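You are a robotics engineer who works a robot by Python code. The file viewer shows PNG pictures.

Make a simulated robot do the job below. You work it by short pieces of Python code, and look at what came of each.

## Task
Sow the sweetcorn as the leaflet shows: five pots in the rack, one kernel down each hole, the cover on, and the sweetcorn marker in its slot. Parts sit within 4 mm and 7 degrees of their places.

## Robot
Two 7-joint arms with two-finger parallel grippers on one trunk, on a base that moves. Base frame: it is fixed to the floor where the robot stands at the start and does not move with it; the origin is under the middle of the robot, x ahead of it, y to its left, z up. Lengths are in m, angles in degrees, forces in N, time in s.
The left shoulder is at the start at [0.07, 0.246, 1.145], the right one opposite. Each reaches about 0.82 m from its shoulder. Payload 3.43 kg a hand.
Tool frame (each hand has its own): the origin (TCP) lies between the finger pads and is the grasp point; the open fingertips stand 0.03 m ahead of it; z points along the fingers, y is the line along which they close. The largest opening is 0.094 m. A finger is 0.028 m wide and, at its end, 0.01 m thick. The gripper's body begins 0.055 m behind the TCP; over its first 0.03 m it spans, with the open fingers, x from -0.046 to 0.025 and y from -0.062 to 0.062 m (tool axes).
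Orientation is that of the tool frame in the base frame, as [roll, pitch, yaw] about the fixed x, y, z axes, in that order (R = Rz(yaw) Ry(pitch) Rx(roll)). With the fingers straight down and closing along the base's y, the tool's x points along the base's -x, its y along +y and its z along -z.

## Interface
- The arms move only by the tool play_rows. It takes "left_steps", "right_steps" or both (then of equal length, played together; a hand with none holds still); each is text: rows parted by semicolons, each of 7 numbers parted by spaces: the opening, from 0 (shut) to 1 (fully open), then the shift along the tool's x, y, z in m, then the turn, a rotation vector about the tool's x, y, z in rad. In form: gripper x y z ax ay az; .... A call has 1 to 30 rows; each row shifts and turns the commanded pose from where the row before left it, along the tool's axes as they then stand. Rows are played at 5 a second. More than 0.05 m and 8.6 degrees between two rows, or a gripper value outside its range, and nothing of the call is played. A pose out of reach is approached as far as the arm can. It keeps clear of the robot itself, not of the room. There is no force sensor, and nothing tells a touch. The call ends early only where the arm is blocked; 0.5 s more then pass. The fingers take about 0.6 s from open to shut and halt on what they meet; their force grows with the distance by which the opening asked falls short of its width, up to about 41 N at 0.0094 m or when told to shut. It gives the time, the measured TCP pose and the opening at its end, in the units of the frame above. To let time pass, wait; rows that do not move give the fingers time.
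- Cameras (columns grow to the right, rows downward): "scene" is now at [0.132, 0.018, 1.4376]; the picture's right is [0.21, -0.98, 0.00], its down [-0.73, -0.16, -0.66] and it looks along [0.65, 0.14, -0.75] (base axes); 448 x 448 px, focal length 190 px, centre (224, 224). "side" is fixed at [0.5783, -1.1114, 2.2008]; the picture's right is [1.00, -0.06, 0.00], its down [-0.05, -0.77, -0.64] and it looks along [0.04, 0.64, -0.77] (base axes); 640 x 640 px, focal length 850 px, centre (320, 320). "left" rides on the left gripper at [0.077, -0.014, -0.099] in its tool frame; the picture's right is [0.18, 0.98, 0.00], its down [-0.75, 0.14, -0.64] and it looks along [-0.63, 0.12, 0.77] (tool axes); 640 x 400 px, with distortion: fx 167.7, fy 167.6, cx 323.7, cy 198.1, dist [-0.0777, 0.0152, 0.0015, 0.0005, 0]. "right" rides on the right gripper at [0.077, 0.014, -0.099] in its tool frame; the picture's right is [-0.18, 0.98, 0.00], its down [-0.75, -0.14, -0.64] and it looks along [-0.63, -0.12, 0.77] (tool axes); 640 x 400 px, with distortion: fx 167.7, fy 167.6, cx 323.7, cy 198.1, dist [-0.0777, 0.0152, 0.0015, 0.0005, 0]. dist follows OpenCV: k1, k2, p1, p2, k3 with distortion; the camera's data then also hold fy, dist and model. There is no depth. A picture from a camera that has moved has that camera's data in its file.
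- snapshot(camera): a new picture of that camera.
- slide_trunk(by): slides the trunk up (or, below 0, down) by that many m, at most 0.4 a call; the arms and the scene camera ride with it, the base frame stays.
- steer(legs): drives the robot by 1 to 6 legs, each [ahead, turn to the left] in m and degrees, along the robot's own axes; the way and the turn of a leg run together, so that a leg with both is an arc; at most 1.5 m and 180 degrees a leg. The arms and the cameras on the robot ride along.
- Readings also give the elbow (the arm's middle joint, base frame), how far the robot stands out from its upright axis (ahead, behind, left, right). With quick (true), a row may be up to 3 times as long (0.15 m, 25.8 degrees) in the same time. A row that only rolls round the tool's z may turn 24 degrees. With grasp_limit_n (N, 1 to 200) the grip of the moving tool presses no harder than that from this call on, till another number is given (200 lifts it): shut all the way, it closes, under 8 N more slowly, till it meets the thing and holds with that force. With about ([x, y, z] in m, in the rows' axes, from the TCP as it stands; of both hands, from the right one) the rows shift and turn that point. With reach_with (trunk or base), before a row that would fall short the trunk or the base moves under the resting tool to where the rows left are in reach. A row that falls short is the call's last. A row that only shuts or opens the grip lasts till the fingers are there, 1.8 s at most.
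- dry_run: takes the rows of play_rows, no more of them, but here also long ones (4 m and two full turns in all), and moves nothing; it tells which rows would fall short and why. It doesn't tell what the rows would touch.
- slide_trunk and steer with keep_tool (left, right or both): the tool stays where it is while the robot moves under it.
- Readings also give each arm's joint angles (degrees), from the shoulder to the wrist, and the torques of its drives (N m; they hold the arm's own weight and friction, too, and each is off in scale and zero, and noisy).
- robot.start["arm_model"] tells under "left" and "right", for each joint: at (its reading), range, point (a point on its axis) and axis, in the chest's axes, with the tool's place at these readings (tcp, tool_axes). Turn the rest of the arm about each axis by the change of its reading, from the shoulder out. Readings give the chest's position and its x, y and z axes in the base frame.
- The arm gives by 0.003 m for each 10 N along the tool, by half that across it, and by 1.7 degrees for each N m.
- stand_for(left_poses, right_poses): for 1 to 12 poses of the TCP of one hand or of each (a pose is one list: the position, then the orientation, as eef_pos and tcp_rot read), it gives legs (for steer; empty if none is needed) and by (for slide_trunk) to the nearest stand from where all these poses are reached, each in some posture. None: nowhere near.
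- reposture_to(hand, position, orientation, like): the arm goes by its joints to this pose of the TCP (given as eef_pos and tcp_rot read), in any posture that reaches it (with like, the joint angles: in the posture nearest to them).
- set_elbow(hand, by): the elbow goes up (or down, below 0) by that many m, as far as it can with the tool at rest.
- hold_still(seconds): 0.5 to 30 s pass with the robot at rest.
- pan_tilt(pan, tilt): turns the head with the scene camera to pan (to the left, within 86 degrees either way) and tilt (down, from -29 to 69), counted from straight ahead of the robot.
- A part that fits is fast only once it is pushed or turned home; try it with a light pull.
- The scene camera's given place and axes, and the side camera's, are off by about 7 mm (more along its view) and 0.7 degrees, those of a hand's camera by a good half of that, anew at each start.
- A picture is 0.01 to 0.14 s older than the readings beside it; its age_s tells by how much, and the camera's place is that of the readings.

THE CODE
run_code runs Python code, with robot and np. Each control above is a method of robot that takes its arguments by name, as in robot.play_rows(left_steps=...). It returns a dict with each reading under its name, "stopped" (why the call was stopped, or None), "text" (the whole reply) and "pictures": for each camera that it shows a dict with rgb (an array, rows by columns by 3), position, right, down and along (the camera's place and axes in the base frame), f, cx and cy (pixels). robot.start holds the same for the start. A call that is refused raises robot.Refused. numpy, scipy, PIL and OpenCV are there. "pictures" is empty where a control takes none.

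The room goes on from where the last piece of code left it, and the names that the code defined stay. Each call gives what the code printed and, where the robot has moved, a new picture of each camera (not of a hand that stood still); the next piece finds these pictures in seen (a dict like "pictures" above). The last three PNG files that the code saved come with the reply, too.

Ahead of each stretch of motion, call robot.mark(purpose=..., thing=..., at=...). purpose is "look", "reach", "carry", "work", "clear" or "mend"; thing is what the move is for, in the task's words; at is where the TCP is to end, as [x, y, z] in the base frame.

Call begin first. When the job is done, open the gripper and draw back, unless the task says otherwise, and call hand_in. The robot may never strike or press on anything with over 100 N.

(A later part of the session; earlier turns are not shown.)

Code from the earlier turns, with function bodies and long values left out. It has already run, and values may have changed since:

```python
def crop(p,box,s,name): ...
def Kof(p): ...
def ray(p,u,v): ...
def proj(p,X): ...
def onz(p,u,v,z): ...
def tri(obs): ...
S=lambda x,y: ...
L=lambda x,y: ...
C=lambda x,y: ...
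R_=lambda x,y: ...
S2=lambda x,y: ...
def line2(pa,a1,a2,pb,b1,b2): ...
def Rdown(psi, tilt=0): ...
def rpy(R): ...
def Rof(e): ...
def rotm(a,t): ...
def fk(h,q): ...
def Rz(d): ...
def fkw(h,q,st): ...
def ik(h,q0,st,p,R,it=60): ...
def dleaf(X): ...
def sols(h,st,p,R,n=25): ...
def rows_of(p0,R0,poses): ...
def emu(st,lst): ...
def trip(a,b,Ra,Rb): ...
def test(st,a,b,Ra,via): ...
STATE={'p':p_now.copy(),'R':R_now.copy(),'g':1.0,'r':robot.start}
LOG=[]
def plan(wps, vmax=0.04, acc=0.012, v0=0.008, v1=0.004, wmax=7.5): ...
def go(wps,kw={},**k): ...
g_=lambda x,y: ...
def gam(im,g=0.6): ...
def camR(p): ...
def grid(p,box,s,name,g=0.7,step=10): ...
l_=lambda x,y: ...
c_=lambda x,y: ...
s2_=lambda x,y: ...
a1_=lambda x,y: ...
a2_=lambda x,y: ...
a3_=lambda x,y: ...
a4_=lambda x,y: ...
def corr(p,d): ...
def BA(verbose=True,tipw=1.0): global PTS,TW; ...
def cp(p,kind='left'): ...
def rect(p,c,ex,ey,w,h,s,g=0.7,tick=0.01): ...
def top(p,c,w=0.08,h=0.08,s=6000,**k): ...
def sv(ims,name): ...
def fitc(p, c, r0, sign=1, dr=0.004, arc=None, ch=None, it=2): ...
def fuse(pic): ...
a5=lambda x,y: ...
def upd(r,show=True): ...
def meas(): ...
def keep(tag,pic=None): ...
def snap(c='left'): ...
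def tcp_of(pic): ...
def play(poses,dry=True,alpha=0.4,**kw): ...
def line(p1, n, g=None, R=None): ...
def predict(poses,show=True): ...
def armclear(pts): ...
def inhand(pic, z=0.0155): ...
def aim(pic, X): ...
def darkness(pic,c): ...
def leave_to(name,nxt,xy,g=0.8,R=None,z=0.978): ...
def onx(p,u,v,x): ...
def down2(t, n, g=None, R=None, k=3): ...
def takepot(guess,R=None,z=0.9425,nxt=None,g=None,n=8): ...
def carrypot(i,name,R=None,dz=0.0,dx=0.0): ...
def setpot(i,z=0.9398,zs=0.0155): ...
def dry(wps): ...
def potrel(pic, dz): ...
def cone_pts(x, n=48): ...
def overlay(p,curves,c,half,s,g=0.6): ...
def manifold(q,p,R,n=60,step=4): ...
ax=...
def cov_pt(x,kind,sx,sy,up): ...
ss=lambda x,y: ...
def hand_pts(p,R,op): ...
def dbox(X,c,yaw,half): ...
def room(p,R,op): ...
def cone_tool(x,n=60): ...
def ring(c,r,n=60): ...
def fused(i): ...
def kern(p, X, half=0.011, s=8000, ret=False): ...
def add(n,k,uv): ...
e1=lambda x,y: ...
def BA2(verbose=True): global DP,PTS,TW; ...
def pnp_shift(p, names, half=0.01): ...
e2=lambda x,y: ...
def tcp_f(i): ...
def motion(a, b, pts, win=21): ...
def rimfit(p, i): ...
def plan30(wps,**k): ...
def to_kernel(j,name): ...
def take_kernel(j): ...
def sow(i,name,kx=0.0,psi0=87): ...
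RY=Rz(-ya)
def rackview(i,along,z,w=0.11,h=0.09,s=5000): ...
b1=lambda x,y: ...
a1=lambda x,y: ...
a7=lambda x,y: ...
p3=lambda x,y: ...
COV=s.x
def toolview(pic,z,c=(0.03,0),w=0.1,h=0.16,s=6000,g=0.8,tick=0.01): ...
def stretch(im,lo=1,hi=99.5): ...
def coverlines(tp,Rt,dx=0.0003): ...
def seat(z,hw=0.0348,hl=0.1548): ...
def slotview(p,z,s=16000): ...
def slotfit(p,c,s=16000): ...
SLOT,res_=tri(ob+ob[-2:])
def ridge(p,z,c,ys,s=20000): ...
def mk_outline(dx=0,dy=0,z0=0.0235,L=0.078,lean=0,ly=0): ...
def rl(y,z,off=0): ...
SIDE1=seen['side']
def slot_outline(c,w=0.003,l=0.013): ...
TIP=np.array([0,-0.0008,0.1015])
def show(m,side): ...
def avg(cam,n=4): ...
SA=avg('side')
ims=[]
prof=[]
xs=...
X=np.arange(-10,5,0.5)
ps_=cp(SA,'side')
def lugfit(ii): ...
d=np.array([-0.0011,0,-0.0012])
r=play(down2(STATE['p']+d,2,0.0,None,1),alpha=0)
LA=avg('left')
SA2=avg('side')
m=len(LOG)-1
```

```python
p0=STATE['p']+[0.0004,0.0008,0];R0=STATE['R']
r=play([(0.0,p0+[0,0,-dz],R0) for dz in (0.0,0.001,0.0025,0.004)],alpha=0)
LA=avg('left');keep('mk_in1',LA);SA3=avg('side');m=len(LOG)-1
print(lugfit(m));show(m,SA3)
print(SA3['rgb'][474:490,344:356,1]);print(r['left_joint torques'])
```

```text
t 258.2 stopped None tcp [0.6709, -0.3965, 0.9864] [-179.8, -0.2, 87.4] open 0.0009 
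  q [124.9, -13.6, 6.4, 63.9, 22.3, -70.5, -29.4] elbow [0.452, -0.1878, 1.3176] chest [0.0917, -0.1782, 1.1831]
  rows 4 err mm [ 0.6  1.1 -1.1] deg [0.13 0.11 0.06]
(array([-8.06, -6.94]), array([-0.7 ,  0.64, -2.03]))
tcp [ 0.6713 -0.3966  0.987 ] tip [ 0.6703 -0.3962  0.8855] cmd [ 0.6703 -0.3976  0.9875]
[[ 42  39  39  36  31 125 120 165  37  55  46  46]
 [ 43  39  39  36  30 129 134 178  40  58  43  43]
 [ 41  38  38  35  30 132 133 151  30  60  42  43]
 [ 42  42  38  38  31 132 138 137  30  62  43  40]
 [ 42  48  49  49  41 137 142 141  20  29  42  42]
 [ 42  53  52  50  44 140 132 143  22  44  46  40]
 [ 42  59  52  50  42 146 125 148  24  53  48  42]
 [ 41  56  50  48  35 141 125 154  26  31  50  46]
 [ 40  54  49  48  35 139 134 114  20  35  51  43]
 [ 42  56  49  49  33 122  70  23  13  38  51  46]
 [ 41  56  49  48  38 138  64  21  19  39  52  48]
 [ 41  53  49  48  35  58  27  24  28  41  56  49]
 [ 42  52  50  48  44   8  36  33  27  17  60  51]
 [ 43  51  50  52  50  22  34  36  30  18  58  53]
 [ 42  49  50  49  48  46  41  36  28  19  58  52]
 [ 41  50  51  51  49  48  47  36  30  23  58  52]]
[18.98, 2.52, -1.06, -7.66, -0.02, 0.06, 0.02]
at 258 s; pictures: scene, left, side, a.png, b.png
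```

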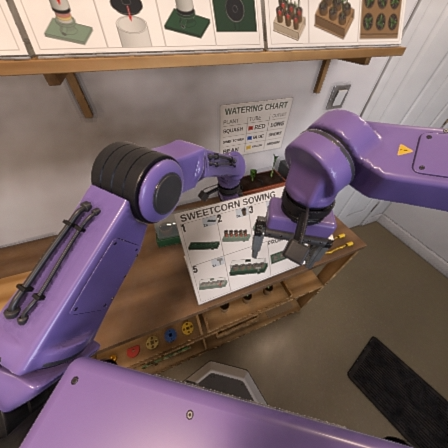

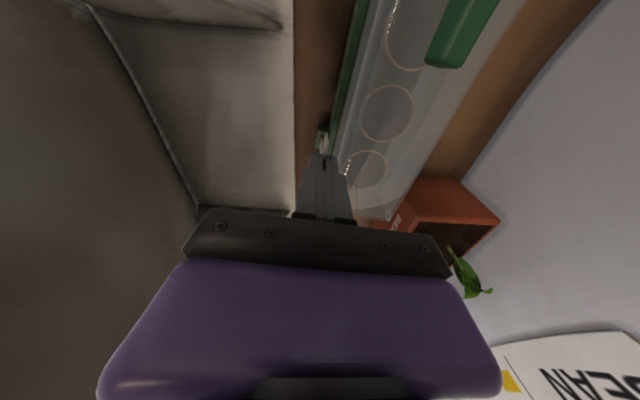

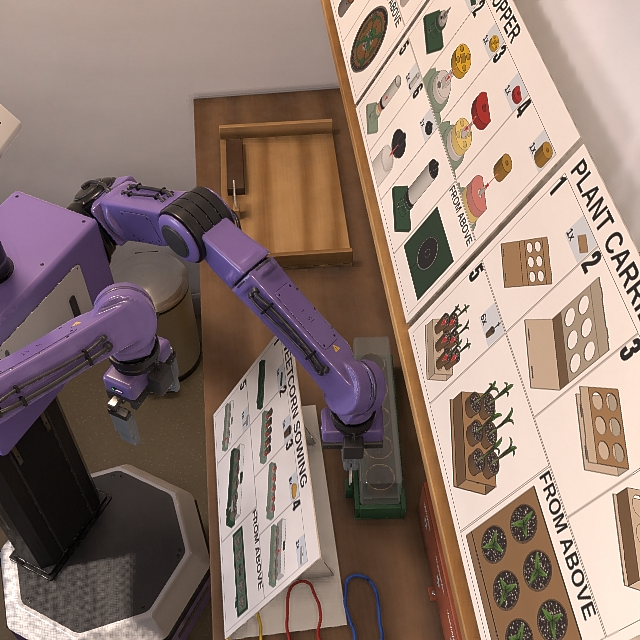

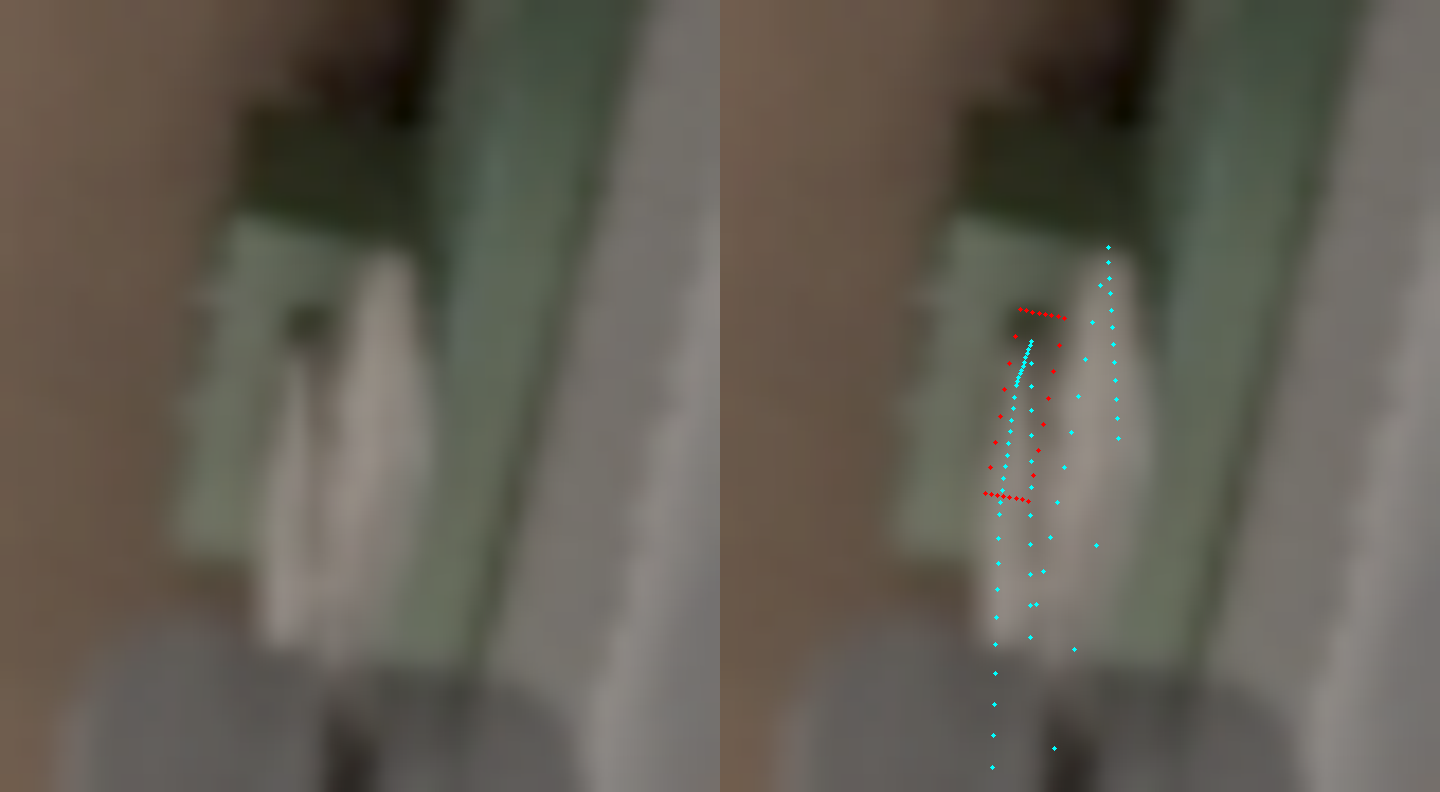

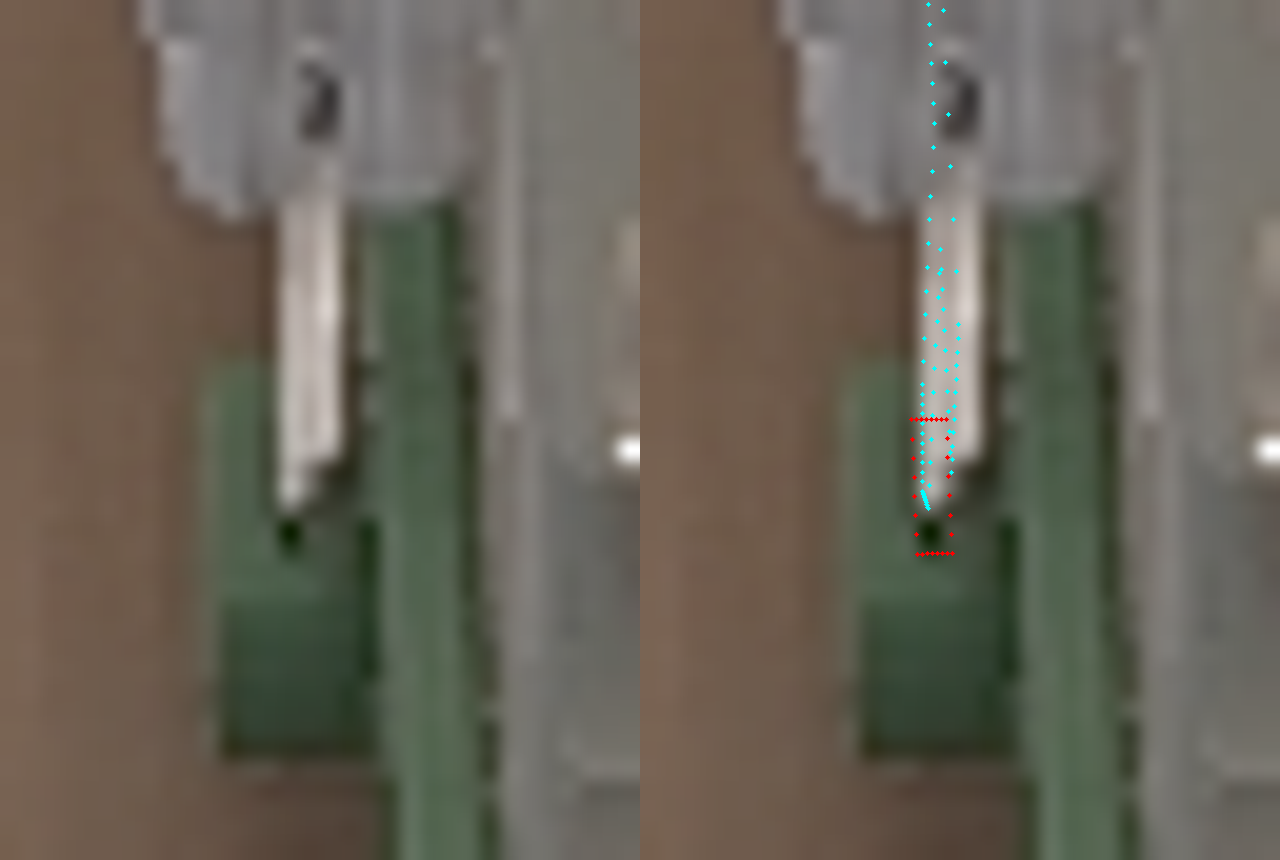

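```python
robot.mark(purpose='work',thing='sweetcorn marker into its slot',at=[0.6713,-0.3968,0.967])
p0=STATE['p'].copy();R0=STATE['R']
r=play([(0.0,p0+[0,0,-dz],R0) for dz in (0.002,0.004,0.006,0.008)],alpha=0)
LA=avg('left');keep('mk_in2',LA);SA4=avg('side');m=len(LOG)-1
print(lugfit(m));show(m,SA4);print(r['left_joint torques'])
```

```text
t 259.4 stopped None tcp [0.6715, -0.3966, 0.9785] [-179.8, -0.1, 87.5] open 0.0009 
  q [124.1, -13.8, 6.3, 64.1, 21.9, -69.4, -29.7] elbow [0.4541, -0.1897, 1.3167] chest [0.0917, -0.1783, 1.1831]
  rows 4 err mm [ 1.2  1.  -1. ] deg [0.03 0.12 0.16]
(array([-7.9 , -6.66]), array([-0.67, -0.17, -9.71]))
tcp [ 0.6713 -0.3971  0.9793] tip [ 0.6702 -0.397   0.8778] cmd [ 0.6703 -0.3976  0.9795]
[19.68, 1.7, -0.76, -7.09, -0.02, -0.01, 0.02]
at 259 s; pictures: scene, left, side, a.png, b.png
```

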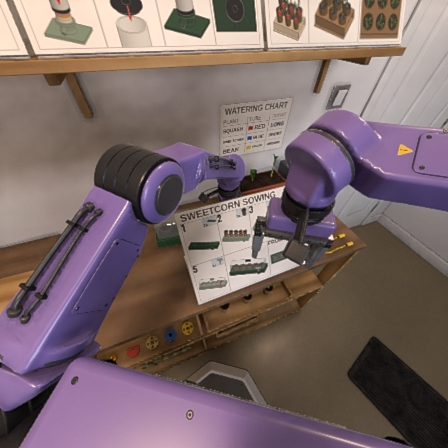

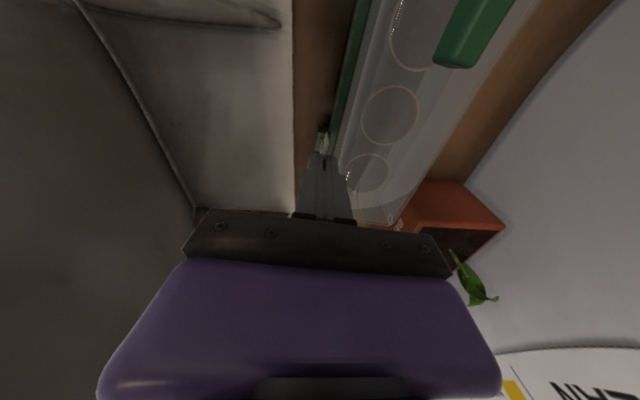

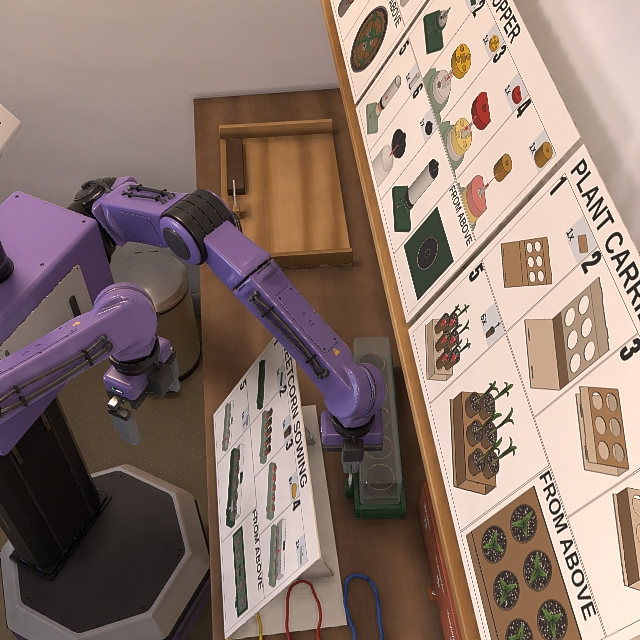

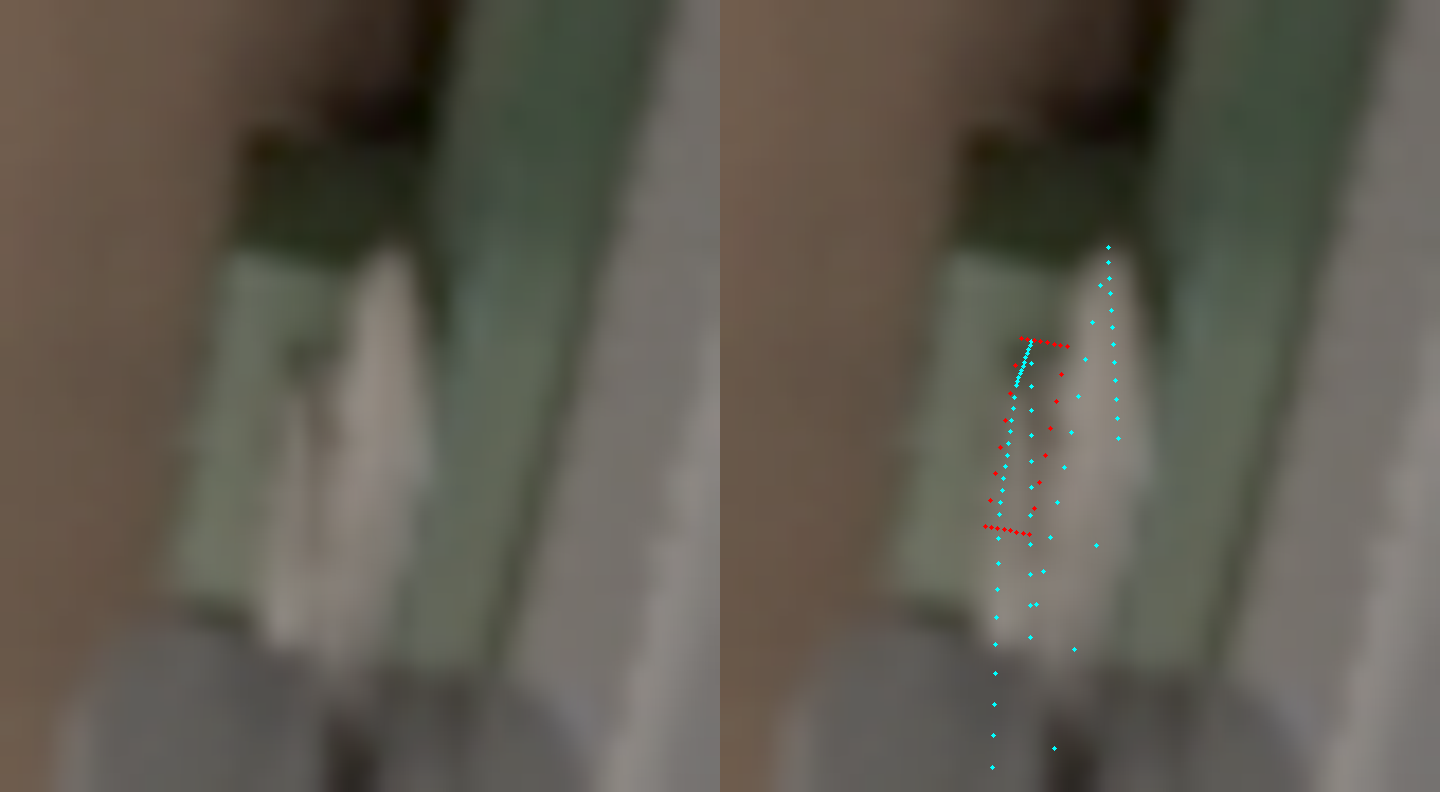

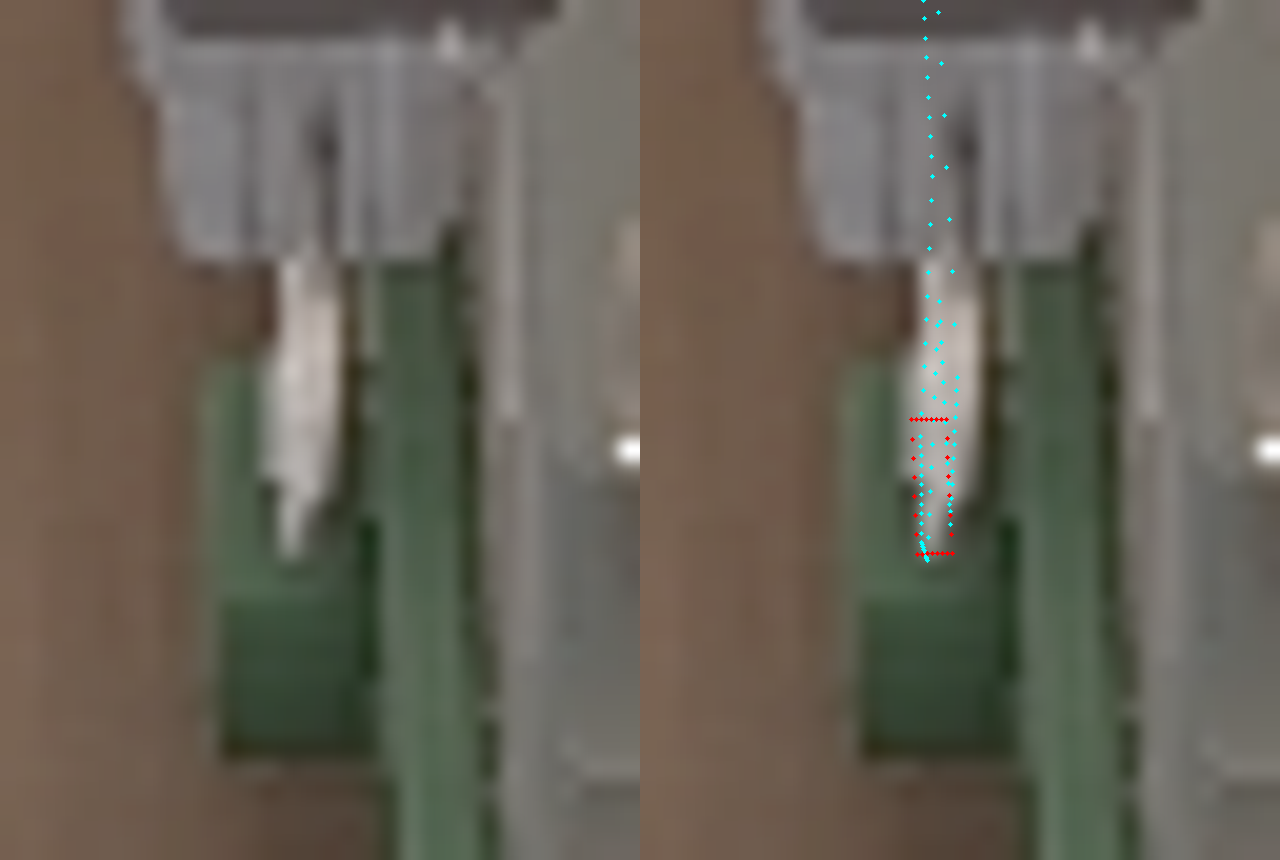

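```python
p0=STATE['p'].copy();R0=STATE['R']
r=play([(0.0,p0+[0,0,-dz],R0) for dz in (0.003,0.006,0.009,0.0115,0.0135,0.015)],alpha=0)
LA=avg('left');keep('mk_in3',LA);SA5=avg('side');m=len(LOG)-1
print(lugfit(m));show(m,SA5);print(r['left_joint torques'])
```

```text
t 261.0 stopped None tcp [0.6716, -0.3979, 0.9667] [-179.9, -0.2, 87.5] open 0.0009 
  q [122.3, -13.9, 6.0, 63.4, 21.4, -68.1, -30.1] elbow [0.455, -0.1905, 1.3068] chest [0.0896, -0.1793, 1.1838]
  rows 6 err mm [ 1.3 -0.3  2.2] deg [0.12 0.01 0.16]
(array([-7.94, -6.58]), array([ -0.23,  -0.55, -22.64]))
tcp [ 0.6716 -0.3977  0.9664] tip [ 0.6707 -0.3974  0.8649] cmd [ 0.6703 -0.3976  0.9645]
[15.91, 1.49, -0.38, -6.42, 0.04, 0.08, 0.05]
at 261 s; pictures: scene, left, side, a.png, b.png
```

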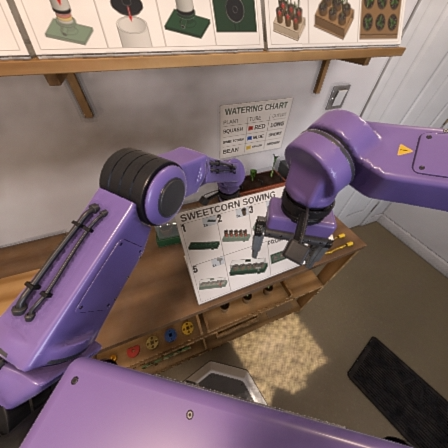

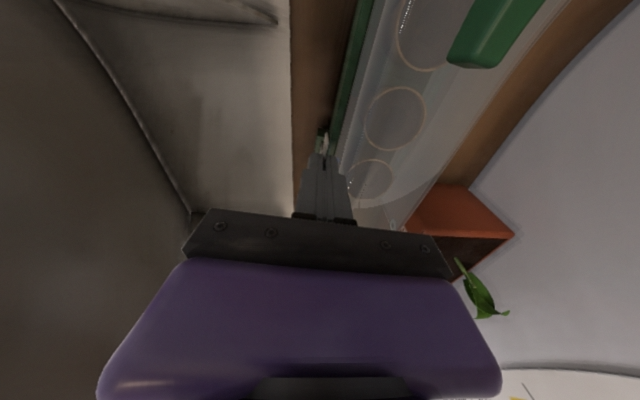

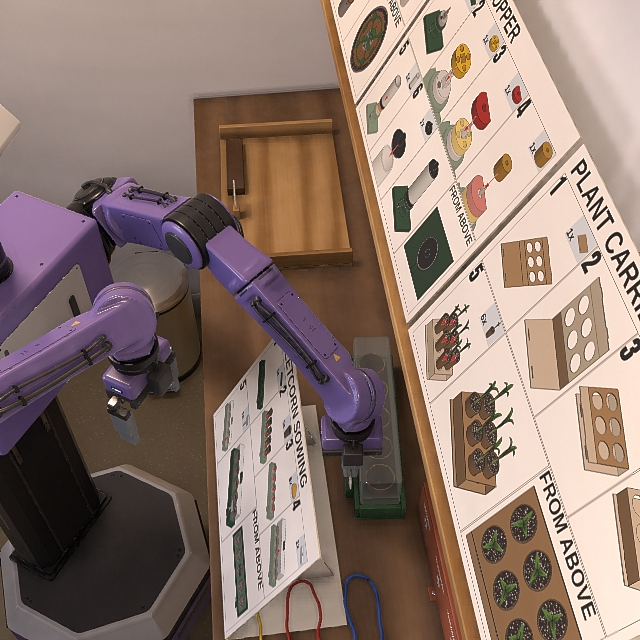

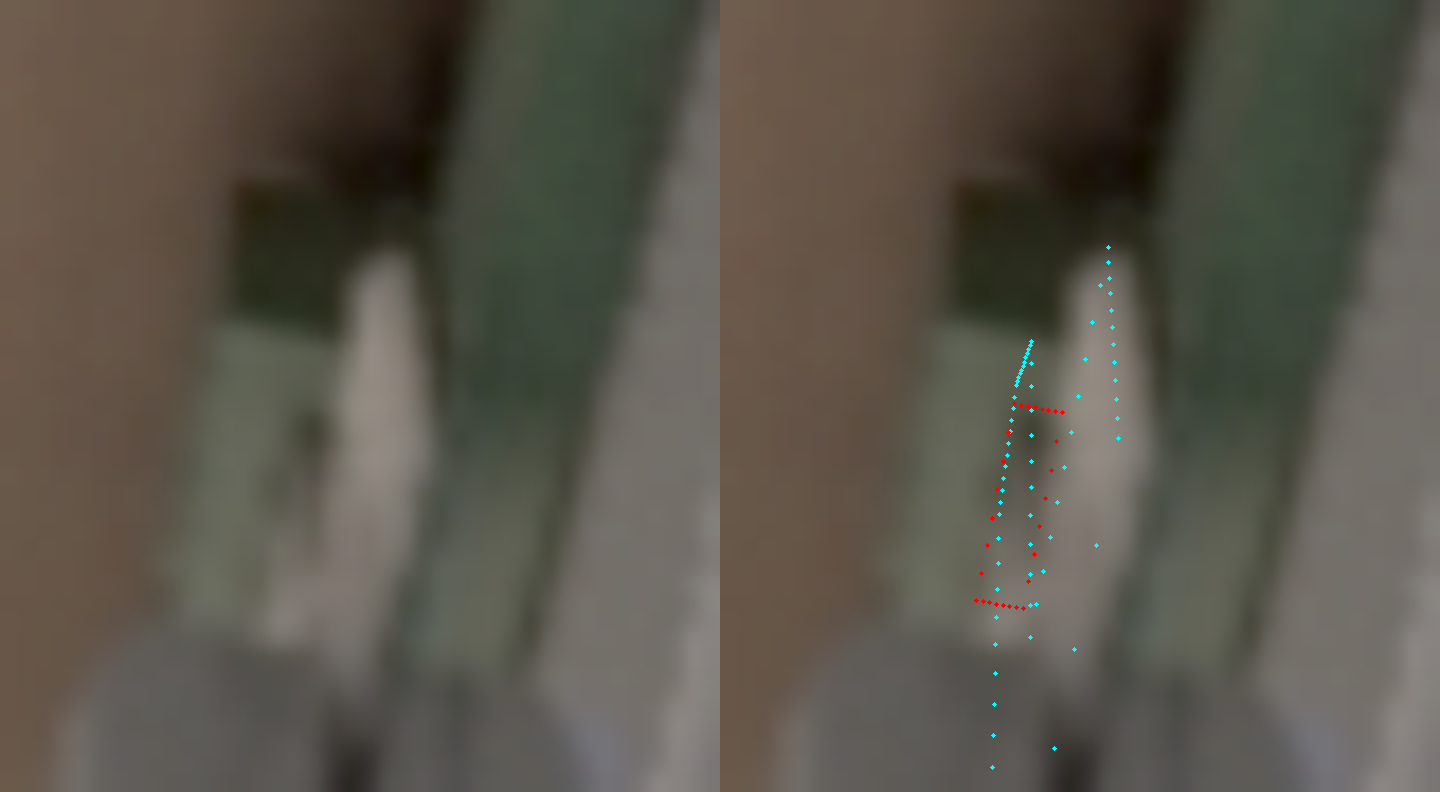

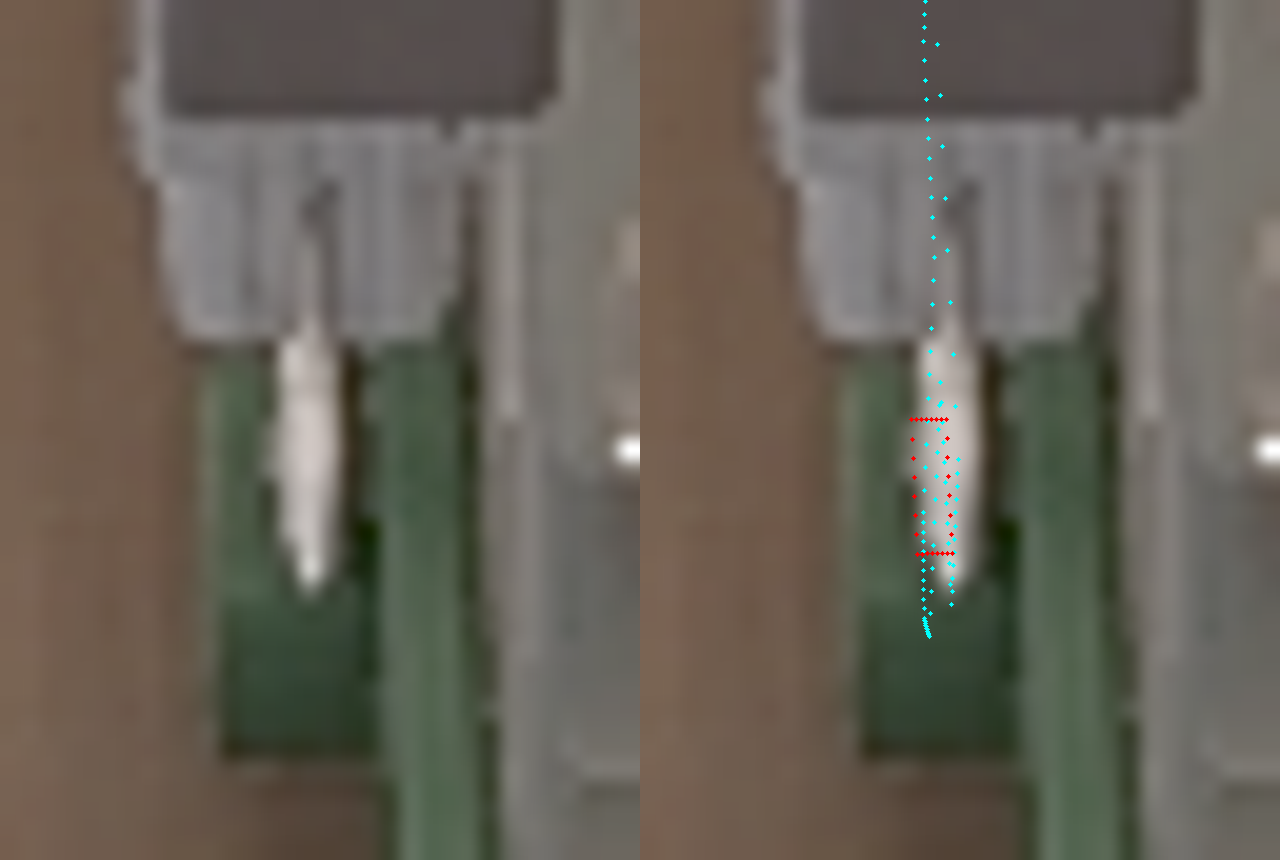

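```python
p0=STATE['p'].copy();R0=STATE['R']
r=play([(0.0,p0+[0,0,-dz],R0) for dz in (0.0012,0.0025)],alpha=0)
LA=avg('left');keep('mk_in4',LA);SA6=avg('side');m=len(LOG)-1
print(lugfit(m));print(tcp_f(m)[0],r['left_joint torques'])
ps_=cp(SA6,'side')
sv([grid(cp(S,'side'),(335,440,375,510),12,None,0.6) for S in (SA4,SA5,SA6)],'b.png')
sv([grid(LOG[k][1],(300,110,380,210),6,None,0.6) for k in (m-2,m-1,m)],'a.png')
```

```text
t 261.5 stopped None tcp [0.6716, -0.3979, 0.9666] [179.9, 0.1, 87.7] open 0.0009 
  q [122.3, -13.9, 5.9, 63.3, 21.3, -68.1, -30.1] elbow [0.455, -0.1905, 1.3068] chest [0.0892, -0.1792, 1.1838]
  rows 2 err mm [ 1.3 -0.3  4.6] deg [-0.19 -0.17  0.36]
(array([-7.82, -6.34]), array([  0.02,  -0.83, -22.68]))
[ 0.6716 -0.3977  0.9663] [14.33, 1.52, -0.72, -5.03, 0.04, 0.26, 0.02]
at 262 s; pictures: scene, side, b.png, a.png
```

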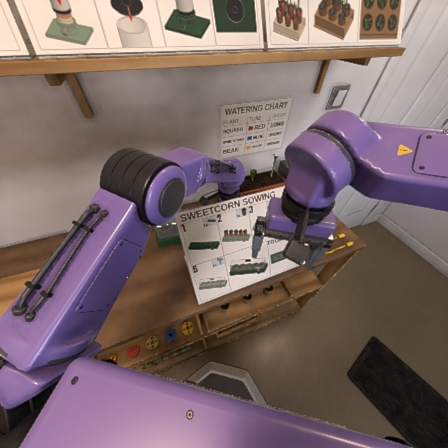

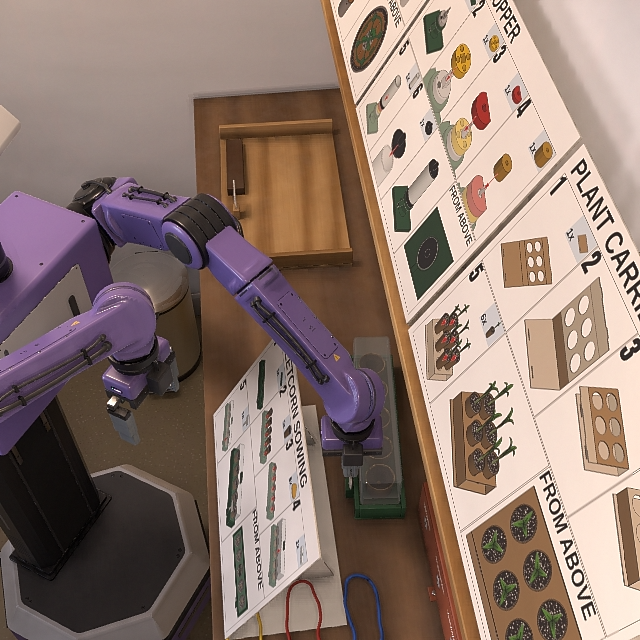

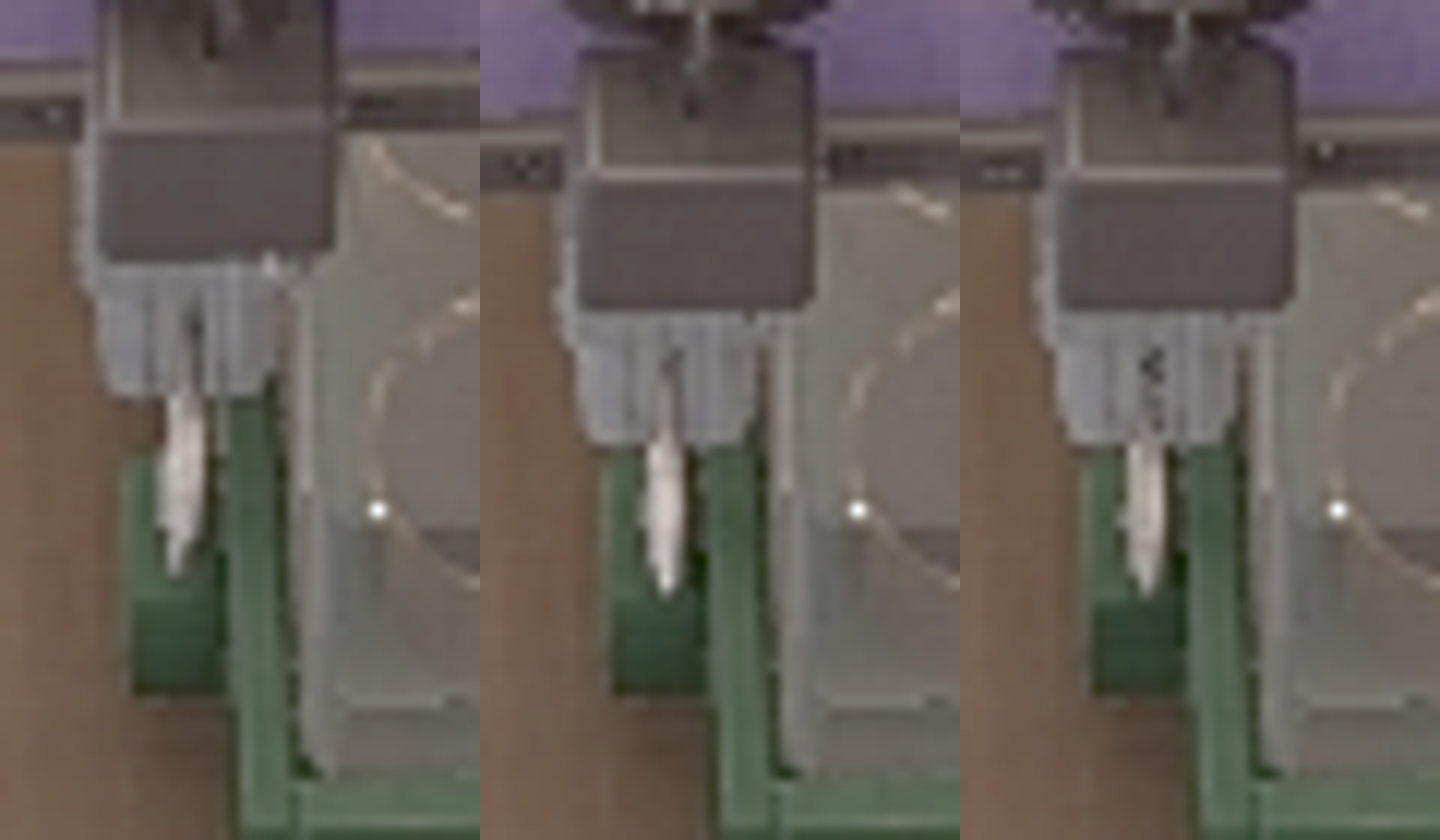

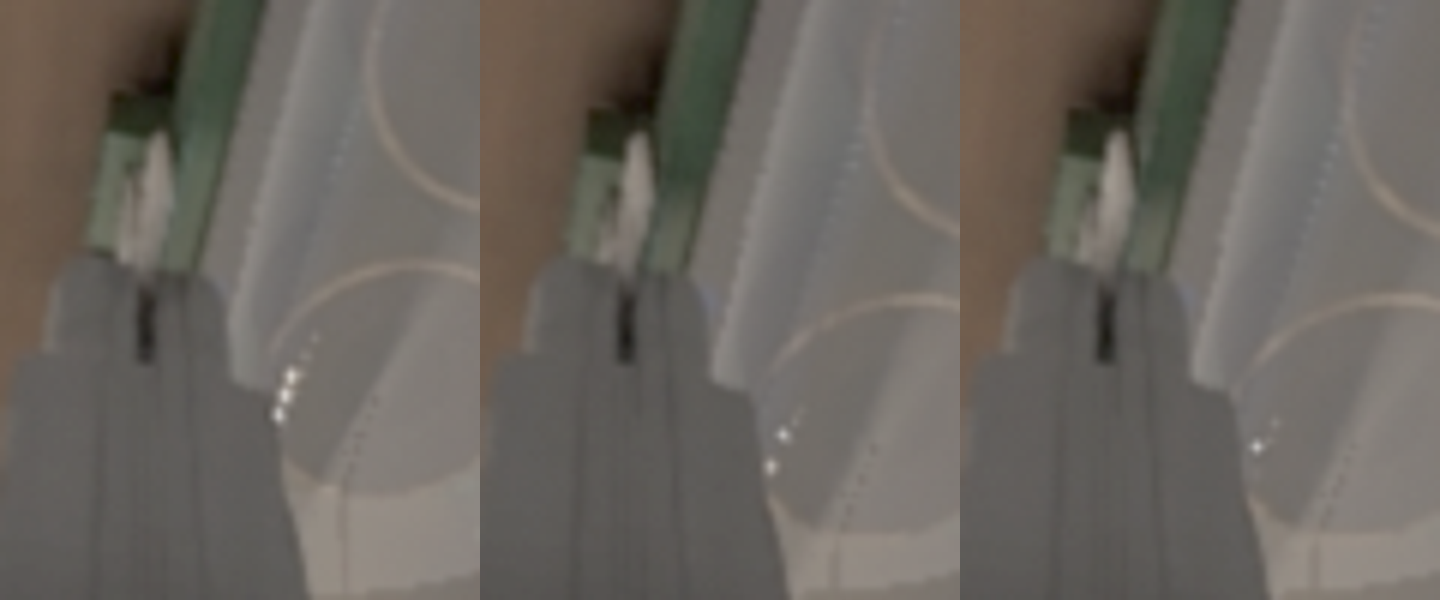

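```python
p0=STATE['p'].copy();R0=STATE['R']
robot.mark(purpose='clear',thing='sweetcorn marker',at=[0.672,-0.397,1.02])
pu=p0+[0,0,0.0042]
ps=[(0.0,pu,R0),(0.047,pu,R0),(0.047,pu+[0,0,0.0005],R0)]
for dz,g in [(0.003,.047),(0.007,.047),(0.012,.047),(0.019,.047),(0.028,.15),(0.038,.3),(0.046,.4),(0.050,.45)]:
    ps.append((g,pu+[0,0,dz],R0))
r=play(ps,alpha=0)
LA=avg('left');keep('mk_done',LA);SA7=avg('side');m=len(LOG)-1
sv([grid(cp(S,'side'),(335,440,375,510),12,None,0.6) for S in (SA6,SA7)],'b.png')
sv([grid(LOG[m][1],(280,90,400,220),7,None,0.6)],'a.png')
```

```text
t 264.3 stopped None tcp [0.6711, -0.3976, 1.0161] [-179.7, -0.1, 87.6] open 0.042 
  q [127.5, -12.9, 7.5, 63.4, 22.9, -74.7, -27.6] elbow [0.4479, -0.182, 1.3315] chest [0.0902, -0.1786, 1.1837]
  rows 11 err mm [ 0.8 -0.  -0.1] deg [0.03 0.22 0.26]
at 264 s; pictures: scene, left, side, b.png, a.png
```

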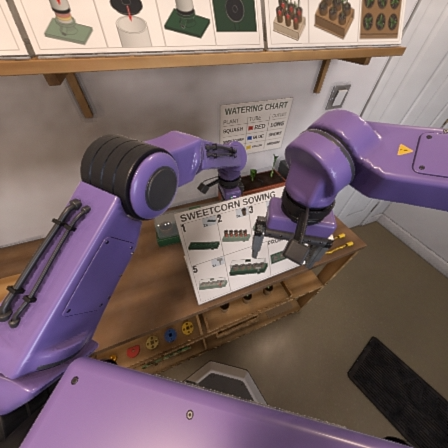

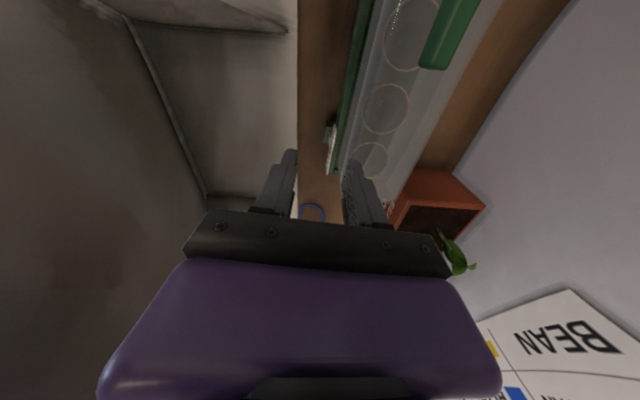

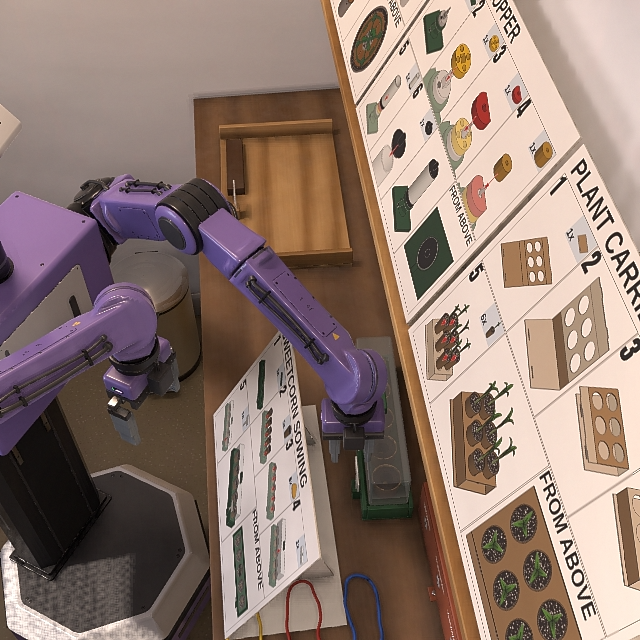

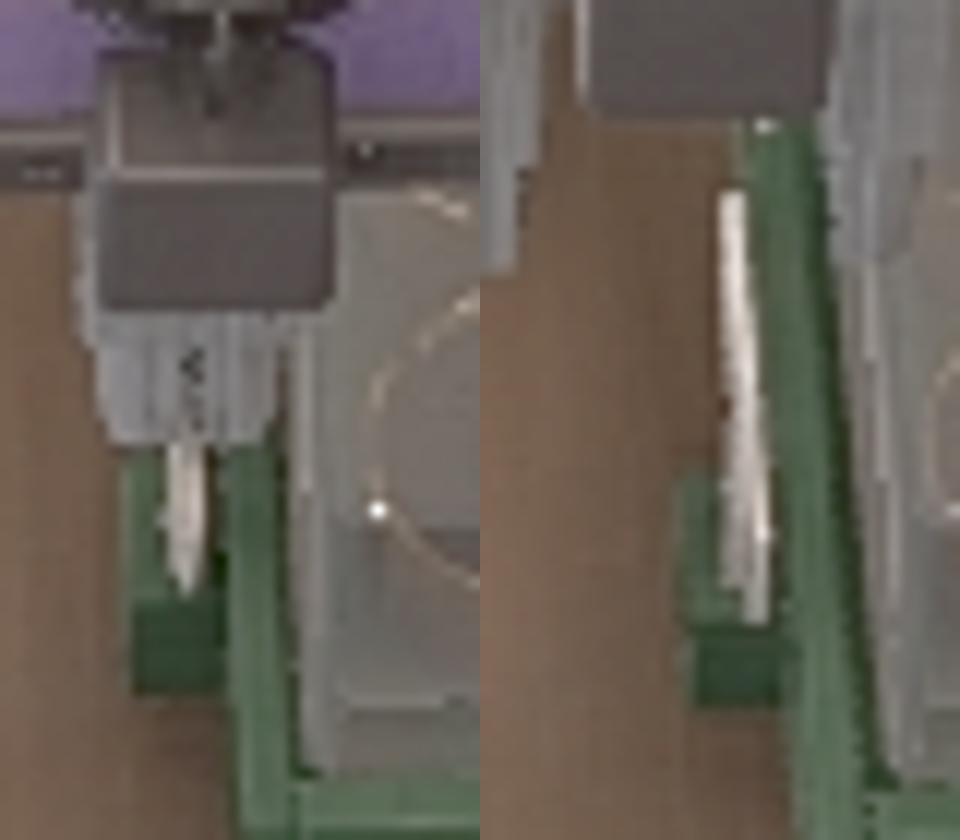

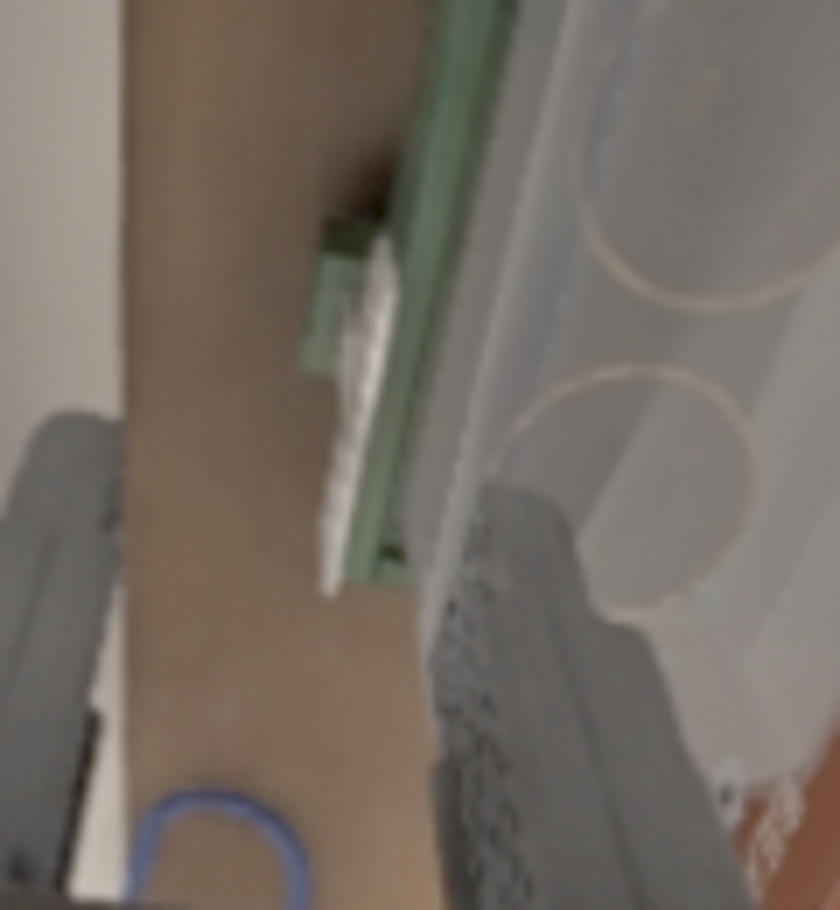

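```python
print([ (k,LOG[k][0]) for k in range(len(LOG)-22,len(LOG))])
sv([grid(cp(S,'side'),(335,325,430,530),5,None,0.6) for S in (SA6,SA7)],'b.png')
pm=cp(fused(m),'left');k0=[k for k in range(len(LOG)) if LOG[k][0]=='mk_over'][0];p_0=cp(fused(k0),'left')
sv([top(q,(0.72,-0.33,0.8875),w=0.14,h=0.26,s=4000) for q in (p_0,pm)],'a.png')
```

```text
[(68, 'kernel at h1'), (69, 'dropped h1'), (70, 'hover tab'), (71, 'at tab'), (72, 'held tab'), (73, 'cover hover'), (74, 'cover low'), (75, 'cover seated'), (76, 'cover pressed'), (77, 'cover_released'), (78, 'mk_above'), (79, 'mk_at'), (80, 'mk_closed'), (81, 'mk_lift'), (82, 'mk_over'), (83, 'mk_near'), (84, 'mk_near2'), (85, 'mk_in1'), (86, 'mk_in2'), (87, 'mk_in3'), (88, 'mk_in4'), (89, 'mk_done')]
at 264 s; pictures: b.png, a.png
```

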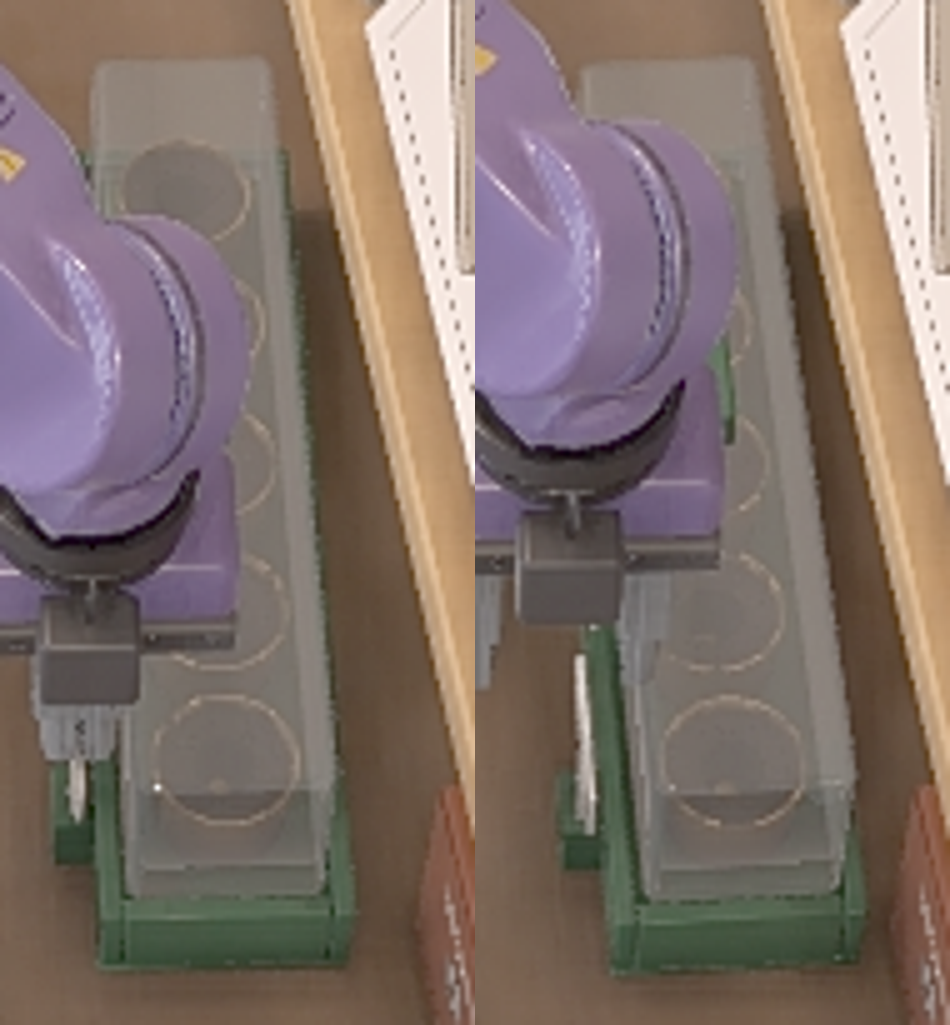

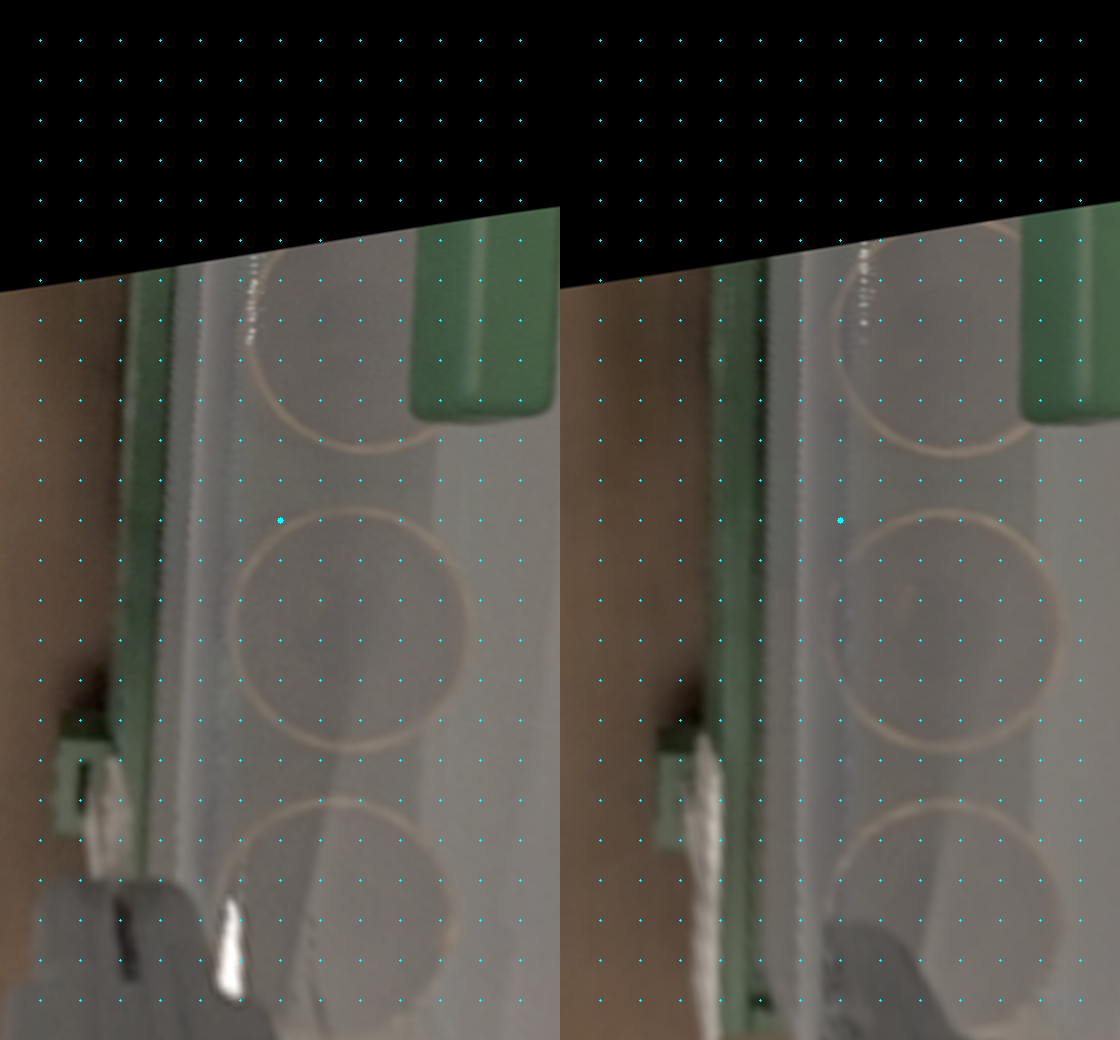

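```python
print(COV)
SA7=avg('side',8);
sv([grid(cp(S,'side'),(350,470,416,524),11,None,0.6) for S in (SA6,SA7)],'a.png')
sv([grid(cp(S,'side'),(345,328,405,385),12,None,0.6) for S in (SA6,SA7)],'b.png')
sv([grid(LOG[k][1],(325,0,505,230),4,None,0.6) for k in (k0,m)],'c.png')
```

```text
[0.5905 0.4226 1.0683 0.3052 0.0654 0.9407 0.0418 0.0109 0.9605]
at 264 s; pictures: a.png, b.png, c.png
```

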